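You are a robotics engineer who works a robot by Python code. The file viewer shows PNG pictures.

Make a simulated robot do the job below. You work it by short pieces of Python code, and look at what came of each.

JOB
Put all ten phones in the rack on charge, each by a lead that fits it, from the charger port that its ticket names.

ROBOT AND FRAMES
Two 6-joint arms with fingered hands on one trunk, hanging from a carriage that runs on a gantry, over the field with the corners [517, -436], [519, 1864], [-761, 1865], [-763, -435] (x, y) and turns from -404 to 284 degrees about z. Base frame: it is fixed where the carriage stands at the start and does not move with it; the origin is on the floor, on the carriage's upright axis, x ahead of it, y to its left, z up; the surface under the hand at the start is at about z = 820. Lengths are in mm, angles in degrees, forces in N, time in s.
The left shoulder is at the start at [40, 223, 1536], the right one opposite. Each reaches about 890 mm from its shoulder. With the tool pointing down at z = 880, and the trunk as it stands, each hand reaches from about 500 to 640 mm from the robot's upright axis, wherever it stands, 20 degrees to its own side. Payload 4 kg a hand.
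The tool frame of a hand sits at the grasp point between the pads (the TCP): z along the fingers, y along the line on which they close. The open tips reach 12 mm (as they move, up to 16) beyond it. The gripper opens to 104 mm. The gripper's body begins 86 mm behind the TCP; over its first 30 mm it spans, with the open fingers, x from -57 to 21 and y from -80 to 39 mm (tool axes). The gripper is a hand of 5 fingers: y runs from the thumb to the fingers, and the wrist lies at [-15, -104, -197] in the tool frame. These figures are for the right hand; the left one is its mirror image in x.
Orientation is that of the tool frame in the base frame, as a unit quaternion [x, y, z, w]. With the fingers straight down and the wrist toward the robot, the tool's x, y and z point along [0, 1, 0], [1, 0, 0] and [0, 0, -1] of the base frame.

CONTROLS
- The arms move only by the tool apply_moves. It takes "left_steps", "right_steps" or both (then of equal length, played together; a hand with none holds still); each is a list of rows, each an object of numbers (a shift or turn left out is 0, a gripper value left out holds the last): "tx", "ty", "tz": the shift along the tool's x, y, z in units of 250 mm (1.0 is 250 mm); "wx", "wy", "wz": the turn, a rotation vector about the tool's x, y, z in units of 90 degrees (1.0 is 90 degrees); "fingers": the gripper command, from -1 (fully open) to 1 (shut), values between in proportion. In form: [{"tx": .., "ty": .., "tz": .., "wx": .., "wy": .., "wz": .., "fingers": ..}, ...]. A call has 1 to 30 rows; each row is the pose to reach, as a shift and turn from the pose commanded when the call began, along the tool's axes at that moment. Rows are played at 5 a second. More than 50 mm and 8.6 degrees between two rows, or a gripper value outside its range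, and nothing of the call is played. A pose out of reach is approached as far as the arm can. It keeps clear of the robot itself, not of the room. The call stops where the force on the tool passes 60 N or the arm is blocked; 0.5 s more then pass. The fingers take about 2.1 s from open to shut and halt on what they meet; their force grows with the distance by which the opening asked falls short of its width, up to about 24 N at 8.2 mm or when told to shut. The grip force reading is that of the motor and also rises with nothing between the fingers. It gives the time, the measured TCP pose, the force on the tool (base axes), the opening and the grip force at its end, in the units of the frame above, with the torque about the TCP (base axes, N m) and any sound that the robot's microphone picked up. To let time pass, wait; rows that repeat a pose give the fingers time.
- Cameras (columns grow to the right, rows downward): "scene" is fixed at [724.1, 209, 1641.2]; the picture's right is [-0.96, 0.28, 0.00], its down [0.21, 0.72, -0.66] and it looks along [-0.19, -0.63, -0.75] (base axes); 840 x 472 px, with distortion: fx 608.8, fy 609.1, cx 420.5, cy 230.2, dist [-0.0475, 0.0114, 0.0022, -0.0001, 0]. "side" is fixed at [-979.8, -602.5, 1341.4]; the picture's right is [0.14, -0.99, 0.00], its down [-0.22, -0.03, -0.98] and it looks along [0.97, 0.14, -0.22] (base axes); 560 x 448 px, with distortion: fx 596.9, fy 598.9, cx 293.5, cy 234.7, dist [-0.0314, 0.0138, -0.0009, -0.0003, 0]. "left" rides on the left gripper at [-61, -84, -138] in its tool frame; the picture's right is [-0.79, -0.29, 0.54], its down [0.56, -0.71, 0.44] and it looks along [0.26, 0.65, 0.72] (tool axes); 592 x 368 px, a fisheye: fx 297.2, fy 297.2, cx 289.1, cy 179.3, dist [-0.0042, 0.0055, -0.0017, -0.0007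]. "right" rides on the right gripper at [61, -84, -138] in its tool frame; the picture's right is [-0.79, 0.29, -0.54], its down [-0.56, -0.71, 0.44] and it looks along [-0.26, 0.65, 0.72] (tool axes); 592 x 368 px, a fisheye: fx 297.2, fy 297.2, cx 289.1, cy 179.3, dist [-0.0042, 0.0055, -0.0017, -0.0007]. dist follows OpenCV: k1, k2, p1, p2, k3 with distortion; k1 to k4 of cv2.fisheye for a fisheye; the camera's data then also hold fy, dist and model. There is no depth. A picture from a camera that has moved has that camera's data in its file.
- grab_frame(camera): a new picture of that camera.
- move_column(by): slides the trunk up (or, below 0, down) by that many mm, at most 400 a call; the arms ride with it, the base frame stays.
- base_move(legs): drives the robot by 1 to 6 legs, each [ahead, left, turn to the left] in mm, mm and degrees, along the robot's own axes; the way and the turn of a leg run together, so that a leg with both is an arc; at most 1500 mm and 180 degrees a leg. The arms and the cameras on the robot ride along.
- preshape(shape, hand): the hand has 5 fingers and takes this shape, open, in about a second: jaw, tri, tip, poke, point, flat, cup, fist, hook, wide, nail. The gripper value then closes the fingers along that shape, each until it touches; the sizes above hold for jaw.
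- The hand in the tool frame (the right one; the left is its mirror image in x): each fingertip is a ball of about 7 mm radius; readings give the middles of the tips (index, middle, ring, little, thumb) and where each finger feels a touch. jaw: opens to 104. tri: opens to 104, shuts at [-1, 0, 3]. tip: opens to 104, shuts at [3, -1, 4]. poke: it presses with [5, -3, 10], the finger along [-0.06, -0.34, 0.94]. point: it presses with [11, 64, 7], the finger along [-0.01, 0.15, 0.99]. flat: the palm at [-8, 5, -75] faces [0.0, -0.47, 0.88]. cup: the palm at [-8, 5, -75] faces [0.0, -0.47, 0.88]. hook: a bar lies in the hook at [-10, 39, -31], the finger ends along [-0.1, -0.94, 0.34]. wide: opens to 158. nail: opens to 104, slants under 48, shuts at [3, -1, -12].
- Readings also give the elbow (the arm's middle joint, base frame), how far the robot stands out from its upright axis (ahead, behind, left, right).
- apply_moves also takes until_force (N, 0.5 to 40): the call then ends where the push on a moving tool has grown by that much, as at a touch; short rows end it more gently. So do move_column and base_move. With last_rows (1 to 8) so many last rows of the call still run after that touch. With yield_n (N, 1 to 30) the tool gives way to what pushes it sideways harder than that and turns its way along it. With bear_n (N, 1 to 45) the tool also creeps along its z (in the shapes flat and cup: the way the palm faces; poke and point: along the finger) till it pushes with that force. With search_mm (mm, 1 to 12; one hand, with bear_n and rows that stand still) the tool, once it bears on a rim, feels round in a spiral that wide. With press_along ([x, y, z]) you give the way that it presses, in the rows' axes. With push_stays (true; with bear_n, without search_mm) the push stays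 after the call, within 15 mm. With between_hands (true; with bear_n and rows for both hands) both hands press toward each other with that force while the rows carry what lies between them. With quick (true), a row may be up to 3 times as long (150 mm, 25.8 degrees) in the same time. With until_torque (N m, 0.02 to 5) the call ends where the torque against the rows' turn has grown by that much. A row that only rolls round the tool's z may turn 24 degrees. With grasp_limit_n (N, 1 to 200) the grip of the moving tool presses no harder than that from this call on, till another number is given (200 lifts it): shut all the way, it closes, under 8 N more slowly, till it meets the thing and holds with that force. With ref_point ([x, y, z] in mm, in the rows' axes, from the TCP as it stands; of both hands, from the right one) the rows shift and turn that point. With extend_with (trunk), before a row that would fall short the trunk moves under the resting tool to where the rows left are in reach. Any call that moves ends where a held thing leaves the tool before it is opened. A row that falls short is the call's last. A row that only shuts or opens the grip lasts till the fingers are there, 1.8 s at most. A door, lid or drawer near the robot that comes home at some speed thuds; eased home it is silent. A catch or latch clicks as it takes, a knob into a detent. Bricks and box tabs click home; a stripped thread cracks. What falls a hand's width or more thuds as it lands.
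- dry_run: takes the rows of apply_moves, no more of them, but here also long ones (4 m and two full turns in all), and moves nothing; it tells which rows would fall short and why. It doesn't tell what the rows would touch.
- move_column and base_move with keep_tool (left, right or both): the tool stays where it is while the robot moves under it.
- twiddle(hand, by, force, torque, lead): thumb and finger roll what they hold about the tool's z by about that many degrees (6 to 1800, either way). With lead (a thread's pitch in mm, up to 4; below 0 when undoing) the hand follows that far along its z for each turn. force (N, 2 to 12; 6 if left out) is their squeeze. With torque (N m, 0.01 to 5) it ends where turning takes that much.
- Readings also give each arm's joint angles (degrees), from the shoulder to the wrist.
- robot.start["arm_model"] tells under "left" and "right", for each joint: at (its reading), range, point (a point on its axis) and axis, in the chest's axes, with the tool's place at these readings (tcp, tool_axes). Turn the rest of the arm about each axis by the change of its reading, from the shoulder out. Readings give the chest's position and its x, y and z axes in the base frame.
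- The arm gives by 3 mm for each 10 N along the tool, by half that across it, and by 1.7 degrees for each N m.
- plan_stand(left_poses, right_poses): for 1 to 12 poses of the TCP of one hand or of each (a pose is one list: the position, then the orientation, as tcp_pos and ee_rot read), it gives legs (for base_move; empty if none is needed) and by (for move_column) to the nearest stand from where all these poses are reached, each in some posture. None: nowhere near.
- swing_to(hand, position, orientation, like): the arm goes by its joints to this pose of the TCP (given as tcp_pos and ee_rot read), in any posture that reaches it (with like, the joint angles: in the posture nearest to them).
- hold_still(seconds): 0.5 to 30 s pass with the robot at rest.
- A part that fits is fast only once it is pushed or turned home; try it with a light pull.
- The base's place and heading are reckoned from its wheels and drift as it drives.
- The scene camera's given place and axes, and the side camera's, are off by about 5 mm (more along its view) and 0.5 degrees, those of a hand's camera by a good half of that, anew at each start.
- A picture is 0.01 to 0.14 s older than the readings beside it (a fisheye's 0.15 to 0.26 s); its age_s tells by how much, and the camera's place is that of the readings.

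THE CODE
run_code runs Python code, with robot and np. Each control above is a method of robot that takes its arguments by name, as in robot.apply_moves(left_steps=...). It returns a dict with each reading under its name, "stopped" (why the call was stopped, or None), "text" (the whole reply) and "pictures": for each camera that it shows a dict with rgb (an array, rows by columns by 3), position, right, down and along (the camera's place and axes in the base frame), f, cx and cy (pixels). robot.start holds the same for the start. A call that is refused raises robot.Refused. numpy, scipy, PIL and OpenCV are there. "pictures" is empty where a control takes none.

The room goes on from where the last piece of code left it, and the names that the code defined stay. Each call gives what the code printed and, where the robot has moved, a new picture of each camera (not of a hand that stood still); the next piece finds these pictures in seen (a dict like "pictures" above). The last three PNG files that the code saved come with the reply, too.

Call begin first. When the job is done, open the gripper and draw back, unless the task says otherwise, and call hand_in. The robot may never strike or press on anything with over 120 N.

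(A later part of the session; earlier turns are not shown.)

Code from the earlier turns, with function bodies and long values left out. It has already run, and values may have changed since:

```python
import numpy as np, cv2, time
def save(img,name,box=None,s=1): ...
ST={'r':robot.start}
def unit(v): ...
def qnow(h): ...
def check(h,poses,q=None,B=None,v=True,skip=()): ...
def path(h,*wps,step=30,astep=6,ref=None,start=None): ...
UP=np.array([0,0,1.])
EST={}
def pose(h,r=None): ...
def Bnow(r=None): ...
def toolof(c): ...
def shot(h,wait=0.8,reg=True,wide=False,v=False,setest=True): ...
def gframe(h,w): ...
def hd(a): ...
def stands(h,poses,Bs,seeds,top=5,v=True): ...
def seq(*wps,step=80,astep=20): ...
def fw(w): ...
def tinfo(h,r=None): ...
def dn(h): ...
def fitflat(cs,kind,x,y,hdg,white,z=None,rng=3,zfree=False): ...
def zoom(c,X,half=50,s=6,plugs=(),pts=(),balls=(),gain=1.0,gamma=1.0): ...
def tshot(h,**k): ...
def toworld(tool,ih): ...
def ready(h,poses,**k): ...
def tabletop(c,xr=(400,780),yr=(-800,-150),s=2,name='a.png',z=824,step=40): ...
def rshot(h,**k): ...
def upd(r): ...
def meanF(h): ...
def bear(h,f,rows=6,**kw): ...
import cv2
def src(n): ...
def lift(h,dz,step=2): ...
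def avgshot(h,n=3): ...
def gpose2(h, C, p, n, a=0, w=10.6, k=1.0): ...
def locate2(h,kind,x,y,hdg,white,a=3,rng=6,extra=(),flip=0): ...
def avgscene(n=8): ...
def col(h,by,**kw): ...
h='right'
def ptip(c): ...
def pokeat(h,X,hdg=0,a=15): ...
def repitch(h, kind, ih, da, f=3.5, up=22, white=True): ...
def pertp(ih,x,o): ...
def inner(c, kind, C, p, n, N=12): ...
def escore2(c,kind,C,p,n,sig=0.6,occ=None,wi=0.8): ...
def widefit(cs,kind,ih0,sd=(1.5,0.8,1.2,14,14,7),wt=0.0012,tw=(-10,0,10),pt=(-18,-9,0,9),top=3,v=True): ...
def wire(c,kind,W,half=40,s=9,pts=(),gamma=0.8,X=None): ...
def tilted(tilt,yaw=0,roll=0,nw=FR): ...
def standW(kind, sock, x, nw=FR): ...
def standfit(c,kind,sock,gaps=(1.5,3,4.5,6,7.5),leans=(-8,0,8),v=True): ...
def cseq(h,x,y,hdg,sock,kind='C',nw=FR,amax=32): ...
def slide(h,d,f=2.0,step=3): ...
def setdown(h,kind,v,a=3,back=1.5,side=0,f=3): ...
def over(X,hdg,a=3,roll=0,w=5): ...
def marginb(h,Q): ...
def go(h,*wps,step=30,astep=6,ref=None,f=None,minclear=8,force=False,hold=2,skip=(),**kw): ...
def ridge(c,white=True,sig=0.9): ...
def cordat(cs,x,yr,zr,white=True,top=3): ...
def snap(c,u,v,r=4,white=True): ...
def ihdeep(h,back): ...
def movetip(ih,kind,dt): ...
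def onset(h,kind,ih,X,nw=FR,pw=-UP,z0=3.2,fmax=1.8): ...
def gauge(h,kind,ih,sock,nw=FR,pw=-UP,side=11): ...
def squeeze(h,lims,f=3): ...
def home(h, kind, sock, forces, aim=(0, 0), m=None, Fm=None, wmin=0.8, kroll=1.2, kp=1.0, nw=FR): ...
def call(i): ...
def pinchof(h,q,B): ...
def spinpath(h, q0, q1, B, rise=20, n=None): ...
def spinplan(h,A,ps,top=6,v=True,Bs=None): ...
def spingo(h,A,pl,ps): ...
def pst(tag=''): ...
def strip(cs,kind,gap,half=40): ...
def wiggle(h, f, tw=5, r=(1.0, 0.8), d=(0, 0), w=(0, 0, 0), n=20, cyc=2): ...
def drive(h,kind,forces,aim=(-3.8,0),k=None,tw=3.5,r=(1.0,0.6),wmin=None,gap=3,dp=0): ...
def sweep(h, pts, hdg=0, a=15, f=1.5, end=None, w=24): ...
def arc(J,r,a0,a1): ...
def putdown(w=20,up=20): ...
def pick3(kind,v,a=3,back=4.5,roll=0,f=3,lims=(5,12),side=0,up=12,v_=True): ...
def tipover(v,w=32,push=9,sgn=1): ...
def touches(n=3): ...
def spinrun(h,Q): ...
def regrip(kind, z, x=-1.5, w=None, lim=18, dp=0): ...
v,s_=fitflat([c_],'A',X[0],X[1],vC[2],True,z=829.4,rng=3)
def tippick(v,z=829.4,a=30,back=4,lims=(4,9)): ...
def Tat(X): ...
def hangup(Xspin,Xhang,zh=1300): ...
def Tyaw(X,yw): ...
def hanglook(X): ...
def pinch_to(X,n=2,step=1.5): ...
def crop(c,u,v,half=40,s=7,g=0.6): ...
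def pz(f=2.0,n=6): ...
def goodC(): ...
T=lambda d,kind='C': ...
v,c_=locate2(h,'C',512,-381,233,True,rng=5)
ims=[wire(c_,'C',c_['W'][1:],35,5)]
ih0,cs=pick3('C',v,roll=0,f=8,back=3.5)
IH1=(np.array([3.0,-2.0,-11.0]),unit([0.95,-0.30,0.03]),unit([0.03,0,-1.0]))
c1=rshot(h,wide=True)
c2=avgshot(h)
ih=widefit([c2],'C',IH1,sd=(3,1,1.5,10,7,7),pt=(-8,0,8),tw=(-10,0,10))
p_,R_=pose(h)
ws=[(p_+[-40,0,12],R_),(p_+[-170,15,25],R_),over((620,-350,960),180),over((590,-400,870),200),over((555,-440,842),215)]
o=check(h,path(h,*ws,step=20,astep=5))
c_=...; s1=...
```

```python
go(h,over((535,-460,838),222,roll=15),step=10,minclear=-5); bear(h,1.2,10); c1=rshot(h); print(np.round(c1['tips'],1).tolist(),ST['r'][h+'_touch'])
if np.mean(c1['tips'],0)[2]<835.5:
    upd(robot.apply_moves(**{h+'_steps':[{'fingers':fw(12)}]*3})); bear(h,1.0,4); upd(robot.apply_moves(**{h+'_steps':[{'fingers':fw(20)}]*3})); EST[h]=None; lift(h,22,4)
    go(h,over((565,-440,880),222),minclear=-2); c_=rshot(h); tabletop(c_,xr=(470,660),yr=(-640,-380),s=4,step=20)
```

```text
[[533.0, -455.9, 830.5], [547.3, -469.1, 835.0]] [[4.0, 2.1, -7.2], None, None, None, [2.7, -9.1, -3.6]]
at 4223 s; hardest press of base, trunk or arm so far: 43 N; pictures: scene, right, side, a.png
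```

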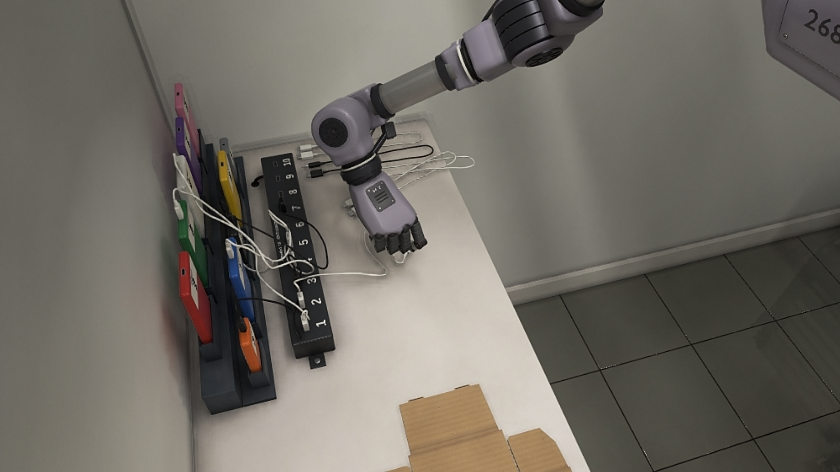

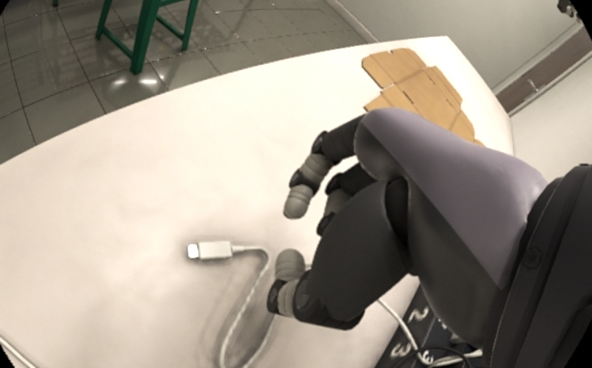

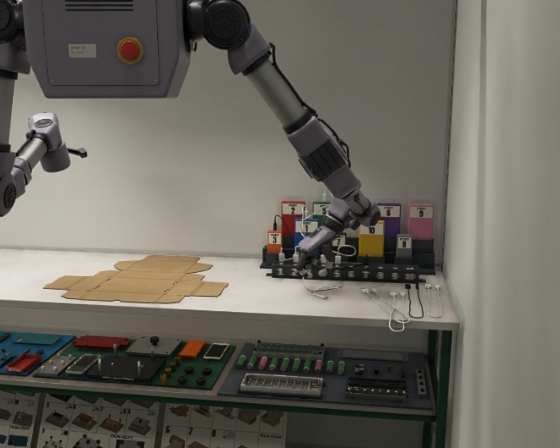

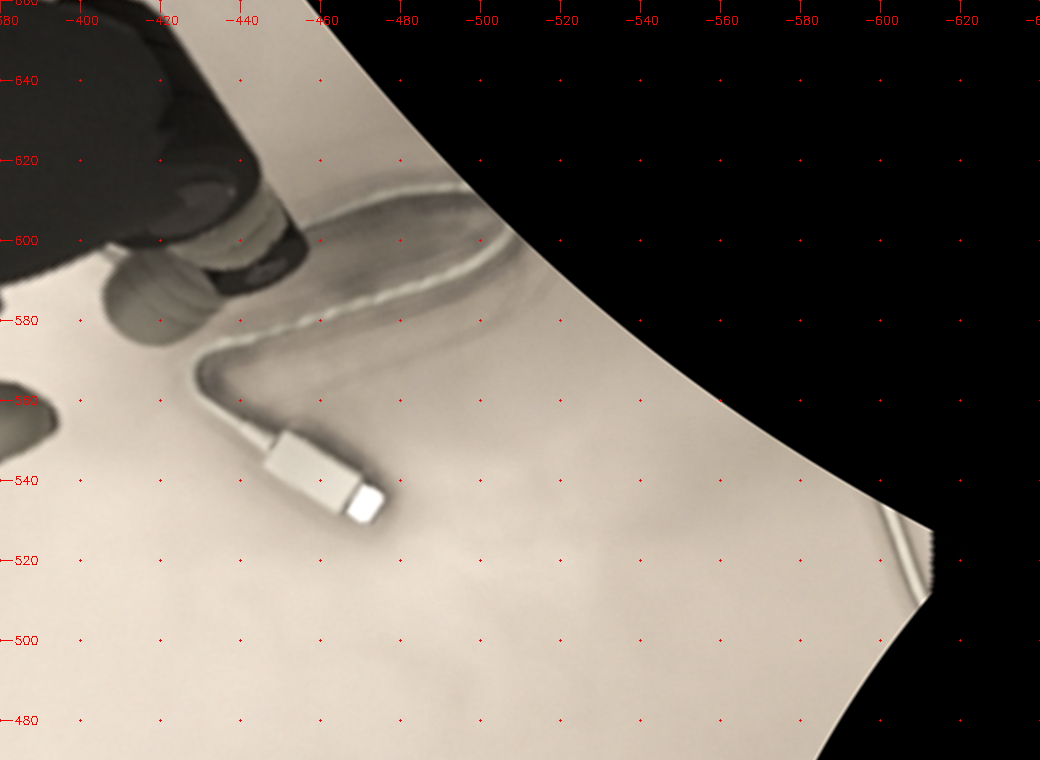

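```python
vC6=fitflat([c_],'C',542,-459,238,True,rng=3)[0]; print(vC6)
ps=seq(over((542,-459,828),238),over((560,-480,860),230),over((617,-601,860),202),over((617,-601,828),202),over((610,-560,900),200),over((600,-345,980),185),T([-200,20,70]),T([-70,0,70]),T([-12,0,40]),T([0,0,0]),T([0,0,-8]),T([-50,0,25]))
stands(h,ps,Bnow()[None],[qnow(h)])
go(h,over((600,-540,890),210),minclear=0); v7,c_=locate2(h,'C',617,-601,22,True,rng=6,flip=180)
tabletop(c_,xr=(540,700),yr=(-700,-520),s=5,step=20)
```

```text
[ 541.91 -457.99  238.87]
Traceback (most recent call last):
  File "code438", line 4, in <module>
    go(h,over((600,-540,890),210),minclear=0); v7,c_=locate2(h,'C',617,-601,22,True,rng=6,flip=180)
    ~~^^^^^^^^^^^^^^^^^^^^^^^^^^^^^^^^^^^^^^^
  File "code295", line 10, in go
    if not force and (o['bad'] or o['clear'][0]<min(minclear,c0-0.5) or o['jump']>45): raise RuntimeError('path refused %s'%o)
                                                                                       ^^^^^^^^^^^^^^^^^^^^^^^^^^^^^^^^^^^^^^^
RuntimeError: path refused {'n': 4, 'bad': (3, 38), 'margin': 0, 'jump': 20, 'clear': (63.3, 'table', 10, 0), 'q': array([  32.,   41.,    0.,    2., -118.,   82.,   21.])}
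at 4223 s; hardest press of base, trunk or arm so far: 43 N; pictures: none, as the robot has not moved
```

```python
ps=seq(over((600,-540,900),210),over((637,-593,866),202),over((617,-601,828),202),over((617,-601,850),202),over((560,-480,860),230),over((560,-440,866),238),over((542,-459,828),238))
c_=ready(h,ps,keep=20); print(c_['n'],Bnow())
v7,c_=locate2(h,'C',617,-601,22,True,rng=6,flip=180)
tabletop(c_,xr=(540,700),yr=(-700,-520),s=5,step=20)
```

```text
stand 27 [ 200. -120. 1390.   20.] margin 27 clear 91 q5 73 [-28  64  66 -67  73  56] [-18  47  71 -99  85  47]
transit via 1 clear [68. 56.] cap [62. 56.]
0 [ 200.3  -120.39 1392.     19.88]
flat [ 612.83 -597.57   16.31] 0.354 n 0
at 4232 s; hardest press of base, trunk or arm so far: 43 N; pictures: scene, right, left, side, a.png
```

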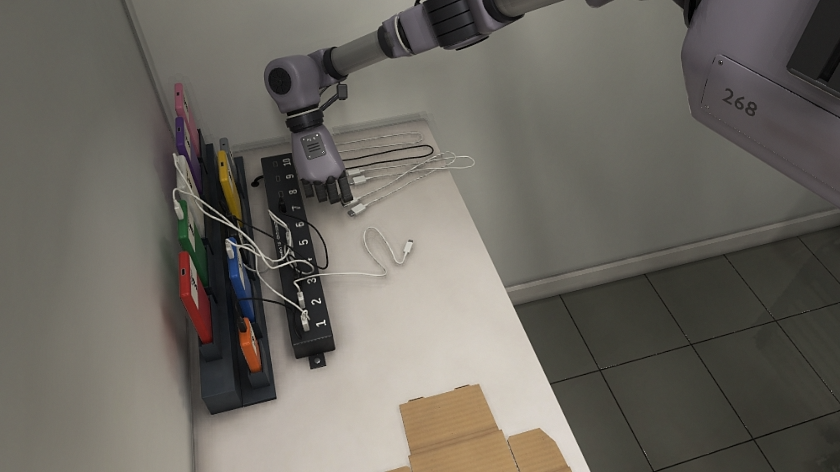

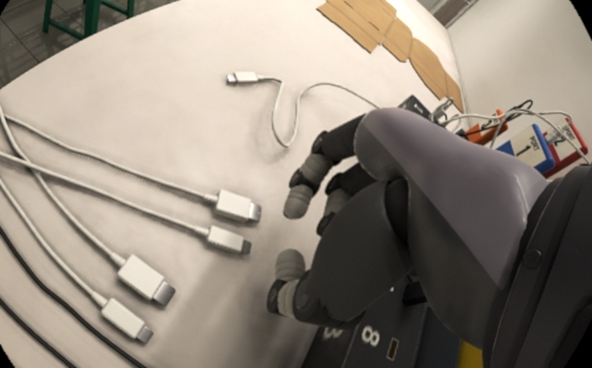

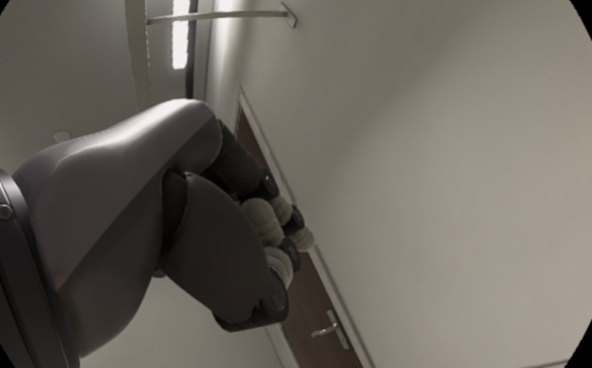

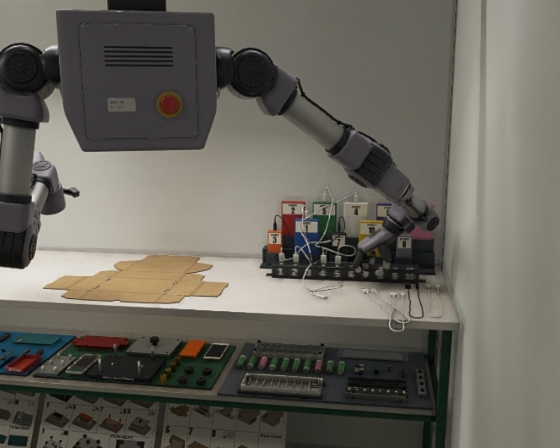

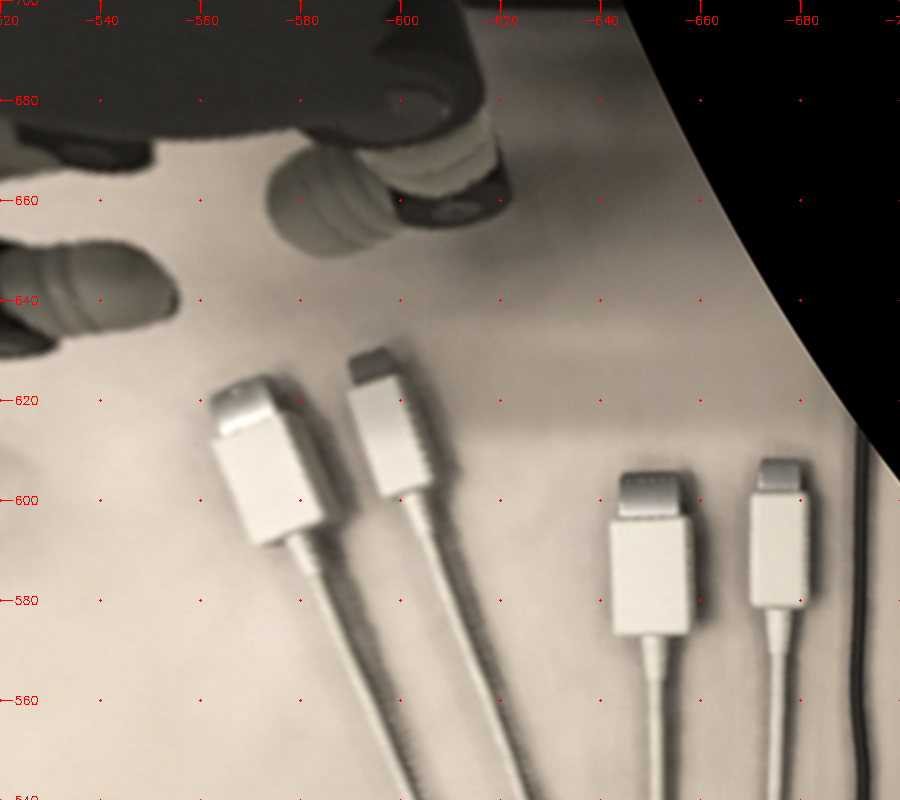

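```python
go(h,over((600,-540,885),215),over((560,-440,870),238),minclear=0); v,c_=locate2(h,'C',*vC6,True,rng=7)
ih0,cs=pick3('C',v,roll=0,f=6,back=4.5,lims=(5,7)); print(ih0)
def lay(X,hdg,ih_):
    # tool pose that puts the held plug flat with its centre at X
    C,p,n=ih_; M=np.stack([p,np.cross(n,p),n],1); W_=np.stack([hd(hdg),np.cross(UP,hd(hdg)),UP],1); R=W_@M.T; return np.array(X,float)-R@C,R
Xs=np.array([v7[0],v7[1],828.7]); 
go(h,lay((550,-500,850),225,ih0),lay(Xs+[0,25,22],205,ih0),lay(Xs+20*hd(v7[2])+[0,0,22],v7[2]+180,ih0),step=20,astep=6,minclear=-5); c1=avgshot(h); print(*touches(2))
v7b,s_=fitflat([c1],'C',*v7,True,rng=2); print(v7b,s_)
save(np.hstack([wire(cs[1],'C',toworld(toolof(cs[1]),ih0),40,8),zoom(c1,Xs+[5,0,8],60,16,[('C',*toworld(toolof(c1),ih0)),('C',np.array([v7[0],v7[1],822.9]),hd(v7[2]),UP)])[::3,::3]]),'a.png')
```

```text
flat [ 541.73 -459.14  238.69] 0.358 n 0
Traceback (most recent call last):
  File "code440", line 2, in <module>
    ih0,cs=pick3('C',v,roll=0,f=6,back=4.5,lims=(5,7)); print(ih0)
           ~~~~~^^^^^^^^^^^^^^^^^^^^^^^^^^^^^^^^^^^^^^
  File "code359", line 16, in pick3
    go(h,(g[0]+[0,0,5],g[1]),step=3,minclear=-5,until_force=6); bear(h,f,10); c1=rshot(h); t=ST['r'][h+'_touch']
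                                                                                             ~~~~~~~^^^^^^^^^^^^
KeyError: 'right_touch'
at 4242 s; hardest press of base, trunk or arm so far: 43 N; pictures: scene, right, side
```

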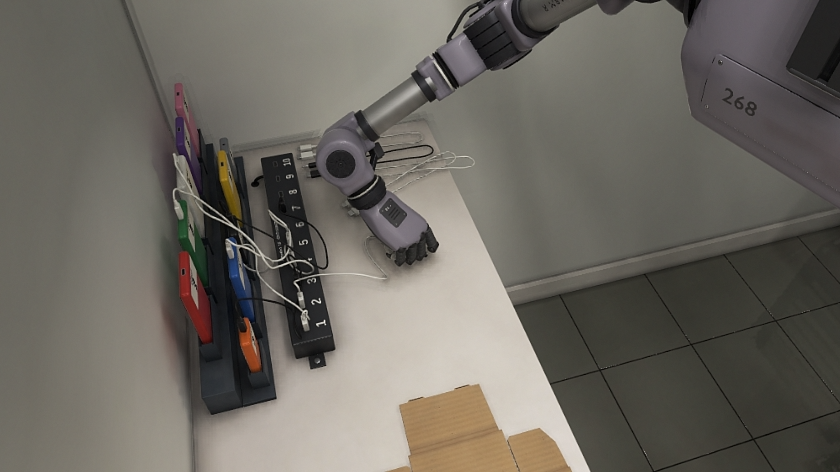

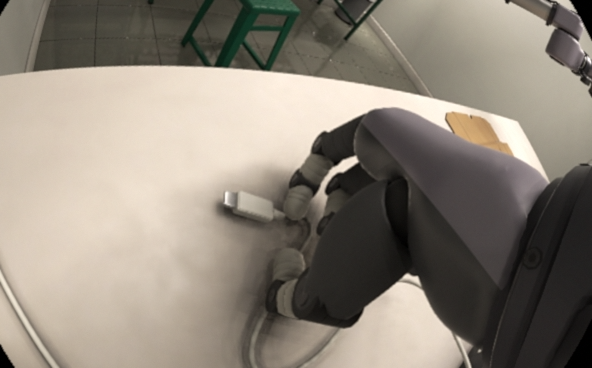

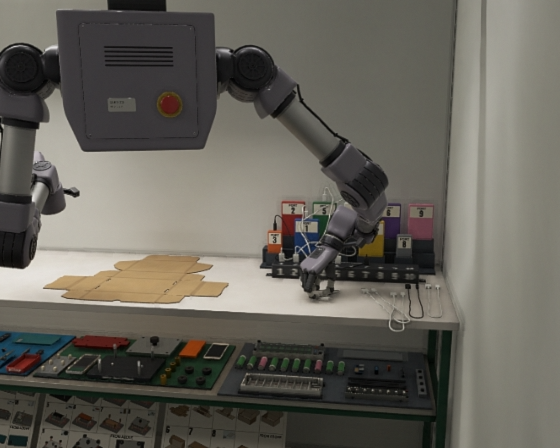

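```python
c1=rshot(h); print(np.round(c1['tips'],1).tolist(),meanF(h),ST['r'].get(h+'_touch')); print(ST['r']['text'][:1500])
lift(h,25,5); c2=rshot(h); s1=avgscene(); sd_=shot('side',wait=0)
save(np.hstack([zoom(c1,np.mean(c1['tips'],0),90,3),zoom(c2,np.mean(c1['tips'],0),90,3),zoom(sd_,np.array([560,-450,835.]),27,10)]),'a.png')
```

```text
[[530.7, -445.1, 829.7], [557.6, -466.4, 829.7]] [-0.42  0.04  6.62] None
time_s: 4242.9
left_tcp_pos: [580.3, 373.2, 1145.6]
left_ee_rot: [0.289, 0.741, 0.556, 0.24]
left_contact_force: [0.2, 0.9, 0.2]
left_mean force: [0.18, -0.11, -0.13]
left_moment: [-0.01, -0.02, -0.01]
left_grip_width: 0.3
left_grip_force: 0.1
left_shape: poke
left_fingertips: [[-4.3, -0.7, 3.6], [9.4, -3.2, -47.6], [26.2, -6.6, -54.9], [41.3, -10.0, -62.4], [-5.7, -2.8, -41.2]]
left_joint angles: [-10.1, 10.0, 0.0, 125.2, 100.3, 30.1, -100.3]
left_elbow: [111.7, 141.6, 1050.1]
right_tcp_pos: [549.8, -454.6, 816.1]
right_ee_rot: [-0.377, 0.926, -0.012, -0.02]
right_contact_force: [-0.3, 0.2, 6.7]
right_mean force: [-0.42, 0.04, 6.62]
right_moment: [-0.01, 0.04, 0.03]
right_grip_width: 20.3
right_grip_force: 0.0
right_shape: nail
right_fingertips: [[6.3, 16.2, -12.6], [-9.7, -3.8, -47.1], [-25.8, -6.4, -55.2], [-42.2, -9.6, -61.6], [1.6, -17.8, -12.6]]
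right_joint angles: [-16.2, 46.1, 0.0, 70.8, -101.9, 88.4, 44.1]
right_elbow: [368.1, -568.1, 1156.3]
trunk travel left (down, up): [-563.0, 237.0]
robot x, y, heading: [200.6, -126.7, 20.3]
stands out: [548.0, 94.0, 374.0, 621.0]
chest position: [199.8, -126.8, 1392.0]
chest axes: [[0.937, 0.3493, 0.0001], [-0.3493, 0.937, -0.0003], [-0.0002, 0.0003, 1.0]]
hardest press of base, trunk or arm so far: 43 N
stops so far: 1
at 4245 s; hardest press of base, trunk or arm so far: 43 N; pictures: scene, right, side, a.png
```

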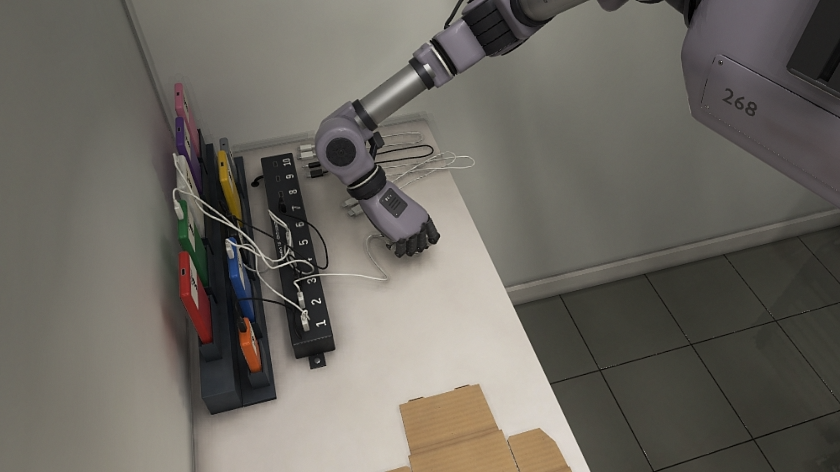

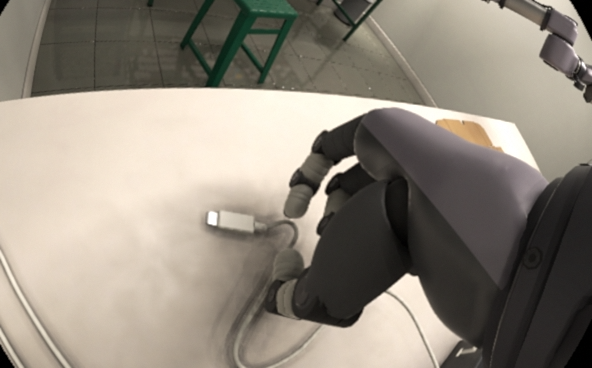

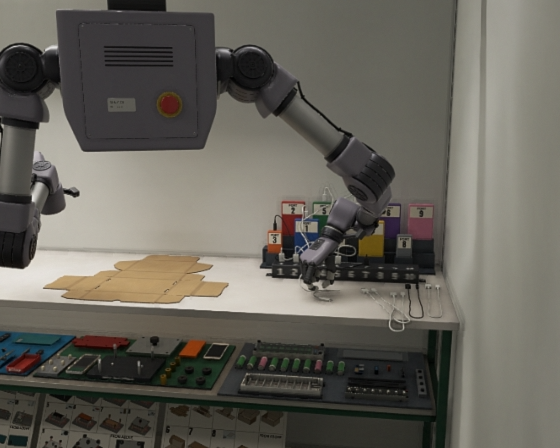

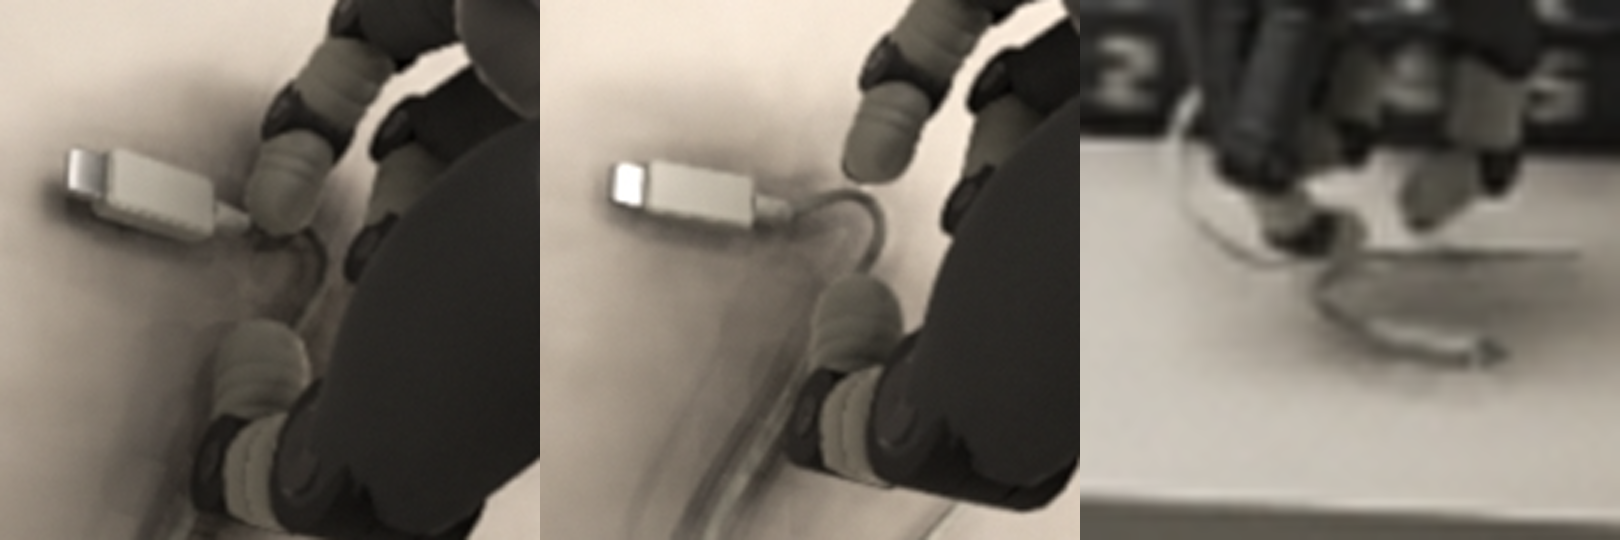

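```python
s_=src('pick3').split('\n',0)[0]; s_=s_[s_.index('def pick3'):].replace("t=ST['r'][h+'_touch']","t=ST['r'].get(h+'_touch') or [None]*5"); exec(s_)
c2=rshot(h); v,sc=fitflat([c2],'C',524,-468,236,True,rng=9); print(v,sc)
v,c_=locate2(h,'C',*v,True,rng=3)
ih0,cs=pick3('C',v,roll=0,f=5,back=-2,lims=(5,7)); print(ih0)
save(np.hstack([zoom(k,np.mean(k['tips'],0),70,4) for k in cs]),'a.png')
```

```text
[ 521.55 -468.81  248.57] 0.347108875883155
flat [ 522.14 -468.77  247.76] 0.347 n 0
roll 0 f 5 down True True | [  5.3   4.  -11.2] [  0.9  -7.  -12.1] 6.7 [[7.6, 9.3, -12.4], [0.5, -12.9, -12.7]]
(array([ 0.48, -1.38, -8.81]), array([ 0.95, -0.32,  0.05]), array([ 0.05, -0.01, -1.  ]))
at 4262 s; hardest press of base, trunk or arm so far: 43 N; pictures: scene, right, side, a.png
```

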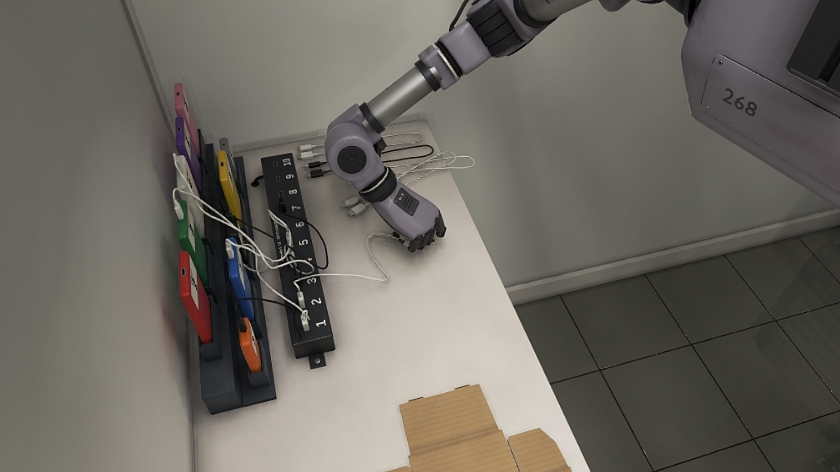

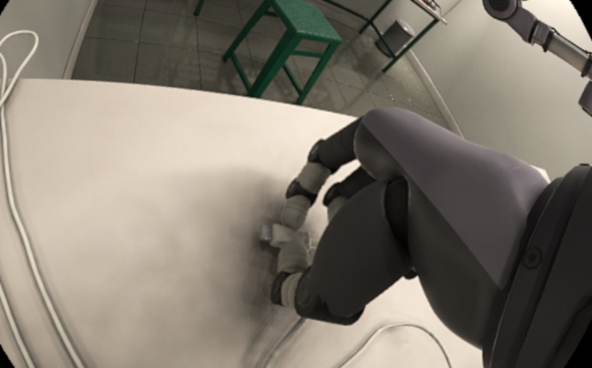

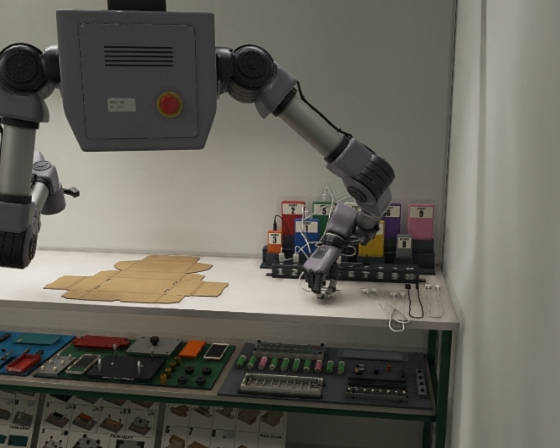

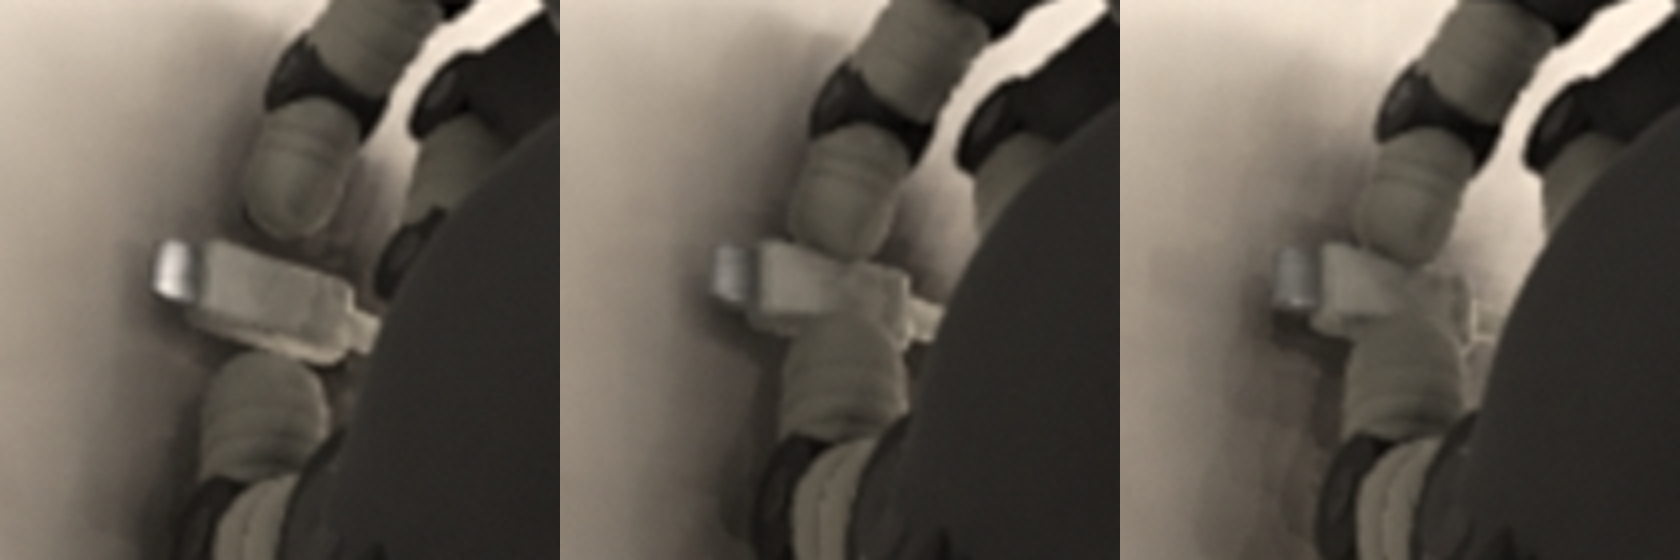

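```python
def lay(X,hdg,ih_):
    # tool pose that puts the held plug flat with its centre at X
    C,p,n=ih_; M=np.stack([p,np.cross(n,p),n],1); W_=np.stack([hd(hdg),np.cross(UP,hd(hdg)),UP],1); R=W_@M.T; return np.array(X,float)-R@C,R
Xs=np.array([v7[0],v7[1],828.7])
go(h,lay((505,-555,845),235,ih0),lay((545,-615,850),220,ih0),lay((600,-620,852),205,ih0),lay(Xs+14*hd(v7[2])+[0,0,20],v7[2]+180,ih0),step=20,astep=6,minclear=-5); c1=avgshot(h); print(*touches(2))
v7b,s_=fitflat([c1],'C',*v7,True,rng=2); print(v7b,s_)
save(zoom(c1,Xs+[5,0,8],60,8,[('C',*toworld(toolof(c1),ih0)),('C',np.array([v7[0],v7[1],822.9]),hd(v7[2]),UP)]),'a.png')
```

```text
[  5.    4.4 -11.1] [  1.   -7.2 -11.6] 6.7 [[7.6, 9.3, -12.4], [-0.3, -12.4, -12.5]]
[ 614.78 -597.     21.02] 0.22479517850684338
at 4267 s; hardest press of base, trunk or arm so far: 43 N; pictures: scene, right, side, a.png
```

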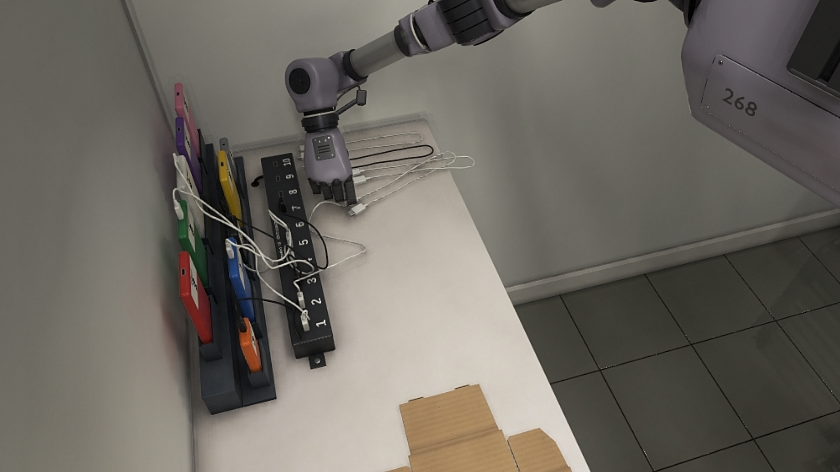

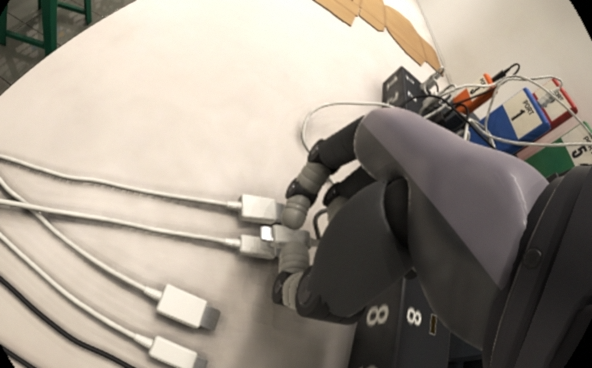

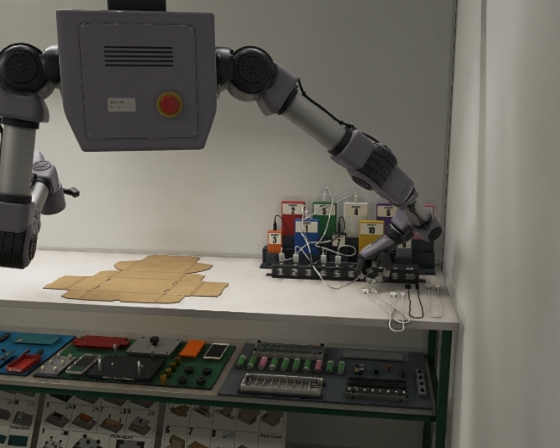

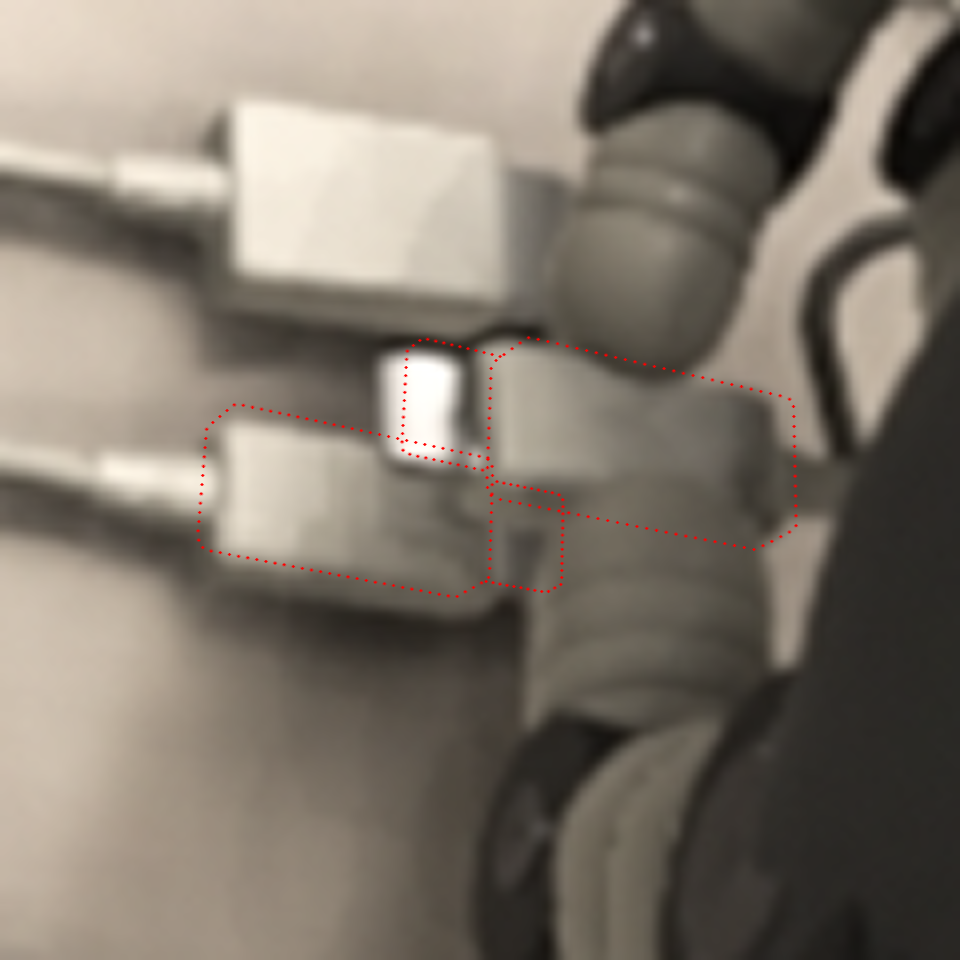

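```python
def deepen(Xs,hdg,ih_,zc,lim=12,light=1.5,dz=0.3):
    # Xs: point on the support's middle line; zc: height of the held plug's centre when it lies there
    t_=np.array(ST['r'][h+'_fingertips']); m=(t_[0]+t_[4])/2; R=lay(Xs,hdg,ih_)[1]; X=np.array([Xs[0],Xs[1],zc])
    go(h,(X+[0,0,10]-R@m,R),step=5,minclear=-8); c0=rshot(h); go(h,(X+[0,0,7]-R@m,R),step=2,minclear=-8)
    bear(h,1.2,10); c1=rshot(h); print(' on',np.round(c1['tips']-X,1).tolist(),meanF(h),*touches(2))
    upd(robot.apply_moves(**{h+'_steps':[{'fingers':1.0}]*5},grasp_limit_n=light)); z0=np.mean(c1['tips'],0)[2]; cs=[c0,c1]
    for i in range(6):
        c=rshot(h,wait=0.5); z=np.mean(c['tips'],0)[2]; print('  z',round(z-zc,1),meanF(h),ST['r'].get(h+'_touch'),ST['r'][h+'_grip_width'])
        if z<zc+dz+0.4 or meanF(h)[2]>9: break
        col(h,-min(1.5,z-zc-dz))
    cs.append(c); return cs
sup=np.array([v7[0],v7[1],0])+1.3*hd(v7[2])-1.5*np.cross(UP,hd(v7[2]))+2*hd(v7[2])
cs=deepen(sup,v7[2]+180,ih0,828.7+1.0)
save(np.hstack([zoom(k,np.mean(k['tips'],0),50,6) for k in cs]),'a.png')
```

```text
on [[-5.4, 8.9, 5.2], [1.4, -13.2, 5.2]] [-0.29 -0.03  0.53] [  3.9   4.  -11. ] [  0.8  -7.2 -12.2] 6.5 [[7.6, 9.3, -12.4], [-0.3, -12.4, -12.5]]
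  z 5.7 [ 0.11 -0.42  0.5 ] [[3.9, 3.6, -10.4], None, None, None, [2.4, -7.9, -11.8]] 7.2
  z 4.1 [-0.22  0.73  3.71] [[2.8, 5.1, -7.9], None, None, None, [2.0, -8.1, -13.5]] 7.2
  z 3.8 [-1.71  1.11  5.75] [[2.6, 4.4, -8.7], None, None, None, [1.8, -8.6, -12.6]] 8.0
  z 4.0 [-1.17  1.2   9.41] [[2.6, 7.6, -7.8], None, None, None, [1.6, -7.5, -11.8]] 8.8
at 4279 s; hardest press of base, trunk or arm so far: 43 N; pictures: scene, right, left, side, a.png
```

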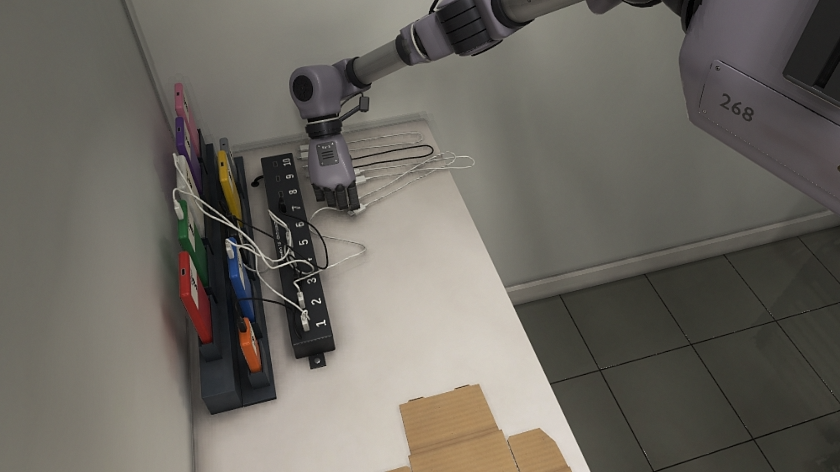

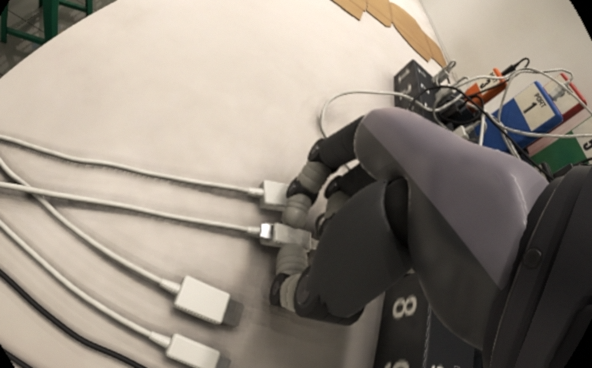

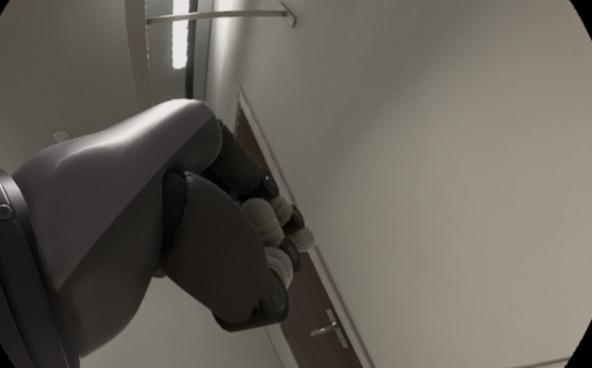

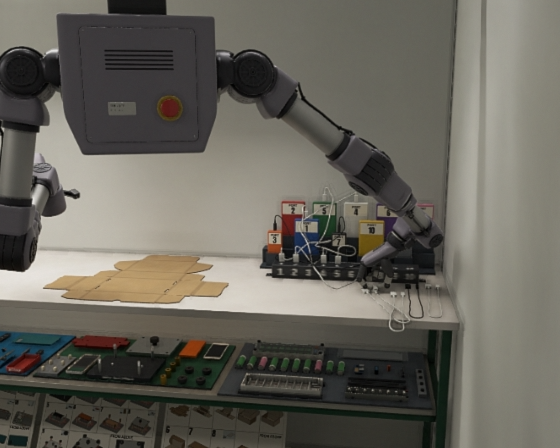

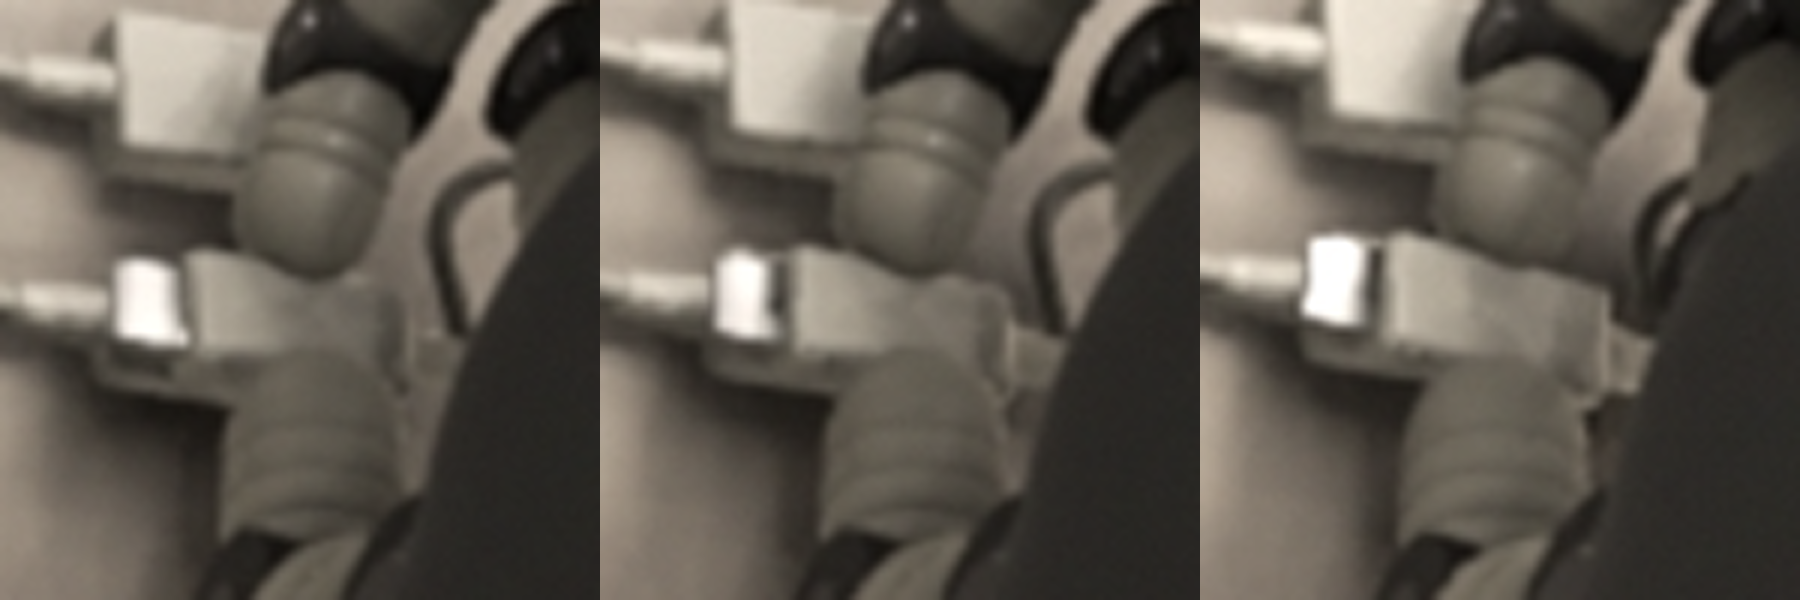

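```python
bear(h,2,6); upd(robot.apply_moves(**{h+'_steps':[{'fingers':fw(w_)} for w_ in (13,16,19,22,22,22)]},bear_n=2,press_along=dn(h))); EST[h]=None
c1=rshot(h); print(np.round(c1['tips'],1).tolist(),meanF(h),ST['r'].get(h+'_touch'))
vv,s_=fitflat([c1],'C',sup[0],sup[1],v7[2]+180,True,z=828.7,rng=4.5); print(vv,s_)
save(wire(c1,'C',(np.array([vv[0],vv[1],828.7]),hd(vv[2]),UP),60,7),'a.png')
```

```text
[[612.5, -579.7, 832.9], [616.2, -615.2, 834.1]] [0.04 0.03 0.33] None
[ 611.73 -600.52  204.29] 0.2215818350117255
at 4284 s; hardest press of base, trunk or arm so far: 43 N; pictures: scene, right, side, a.png
```

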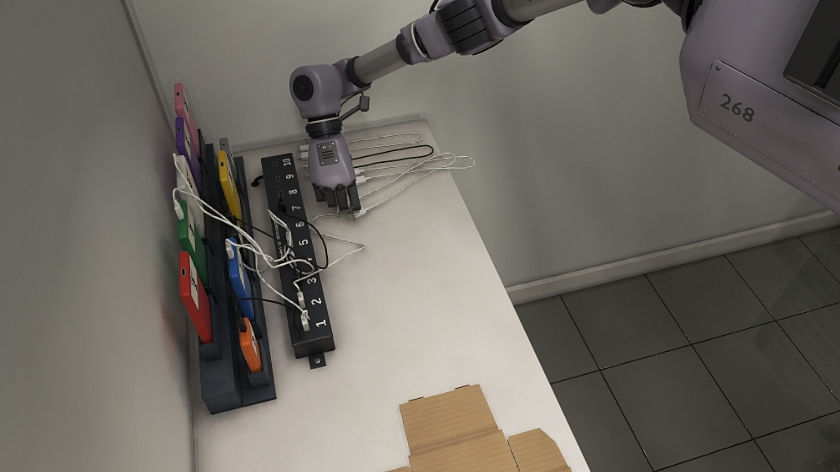

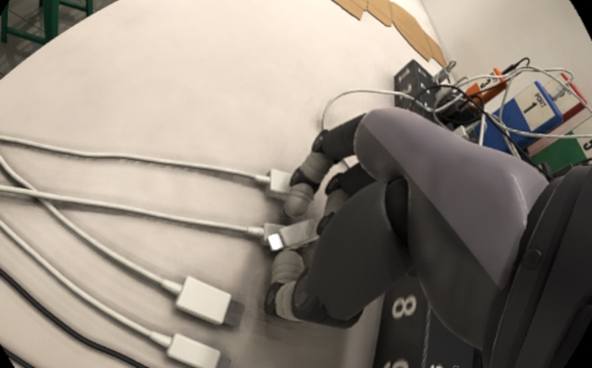

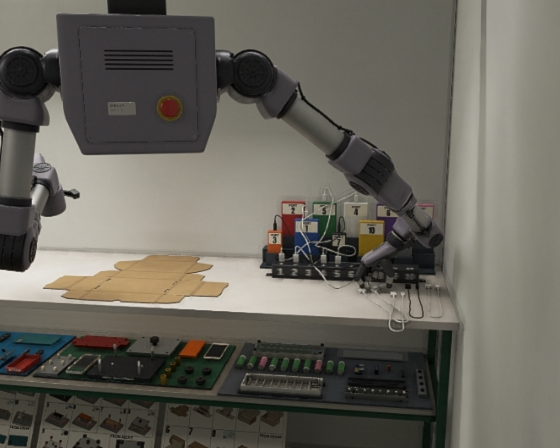

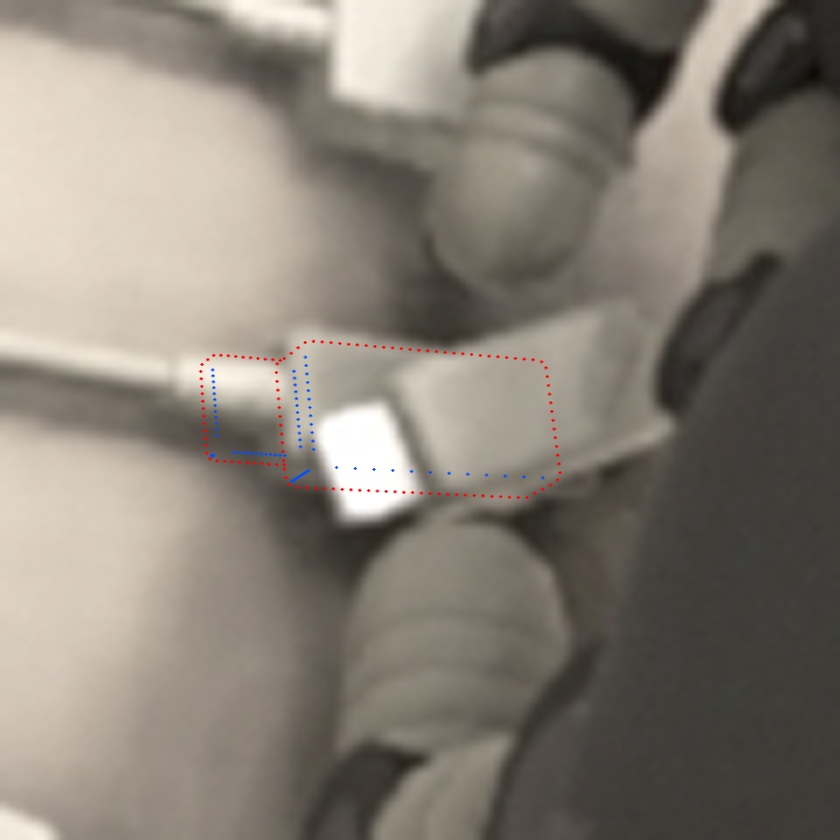

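```python
vv,s_=fitflat([c1],'C',620,-597,230,True,z=828.7,rng=4.5); print(vv,s_)
ims=[wire(c1,'C',(np.array([vv[0],vv[1],828.7]),hd(vv[2]),UP),50,5)]
X=np.array([vv[0],vv[1],829.7])-2.0*hd(vv[2]); g=gpose2(h,X,hd(vv[2]),UP,3,10.6)
lift(h,3,2); o_=gframe(h,22)[0]; go(h,(g[0]+[0,0,8],g[1]),step=3,astep=4,ref=o_,minclear=-8); c2=rshot(h)
vv,s_=fitflat([c2],'C',*vv,True,z=828.7,rng=3); print(vv,s_); ims.append(wire(c2,'C',(np.array([vv[0],vv[1],828.7]),hd(vv[2]),UP),50,5))
X=np.array([vv[0],vv[1],829.7])-2.0*hd(vv[2]); g=gpose2(h,X,hd(vv[2]),UP,3,10.6)
r=go(h,g,step=2,minclear=-10,until_force=2); c3=rshot(h); print(np.round(c3['tips'],1).tolist(),meanF(h),ST['r'].get(h+'_touch'))
vv,s_=fitflat([c3],'C',*vv,True,z=828.7,rng=3); print(vv,s_); ims.append(wire(c3,'C',(np.array([vv[0],vv[1],828.7]),hd(vv[2]),UP),50,5))
save(np.hstack(ims),'a.png')
```

```text
[ 618.81 -594.77  226.83] 0.30084622617462464
[ 615.94 -595.68  224.24] 0.14345653003355952
STOPPED stopped in row 5 (right hand): the force on the tool changed by as much as was asked; the commanded pose now lies on the row's line, as far along as the tool got
[[604.7, -578.5, 833.6], [628.4, -607.1, 834.3]] [ 0.05 -0.06  1.03] [[7.1, 23.9, -6.5], None, None, None, None]
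[ 613.9  -599.61  212.52] 0.19973908347977376
at 4290 s; hardest press of base, trunk or arm so far: 43 N; pictures: scene, right, side, a.png
```

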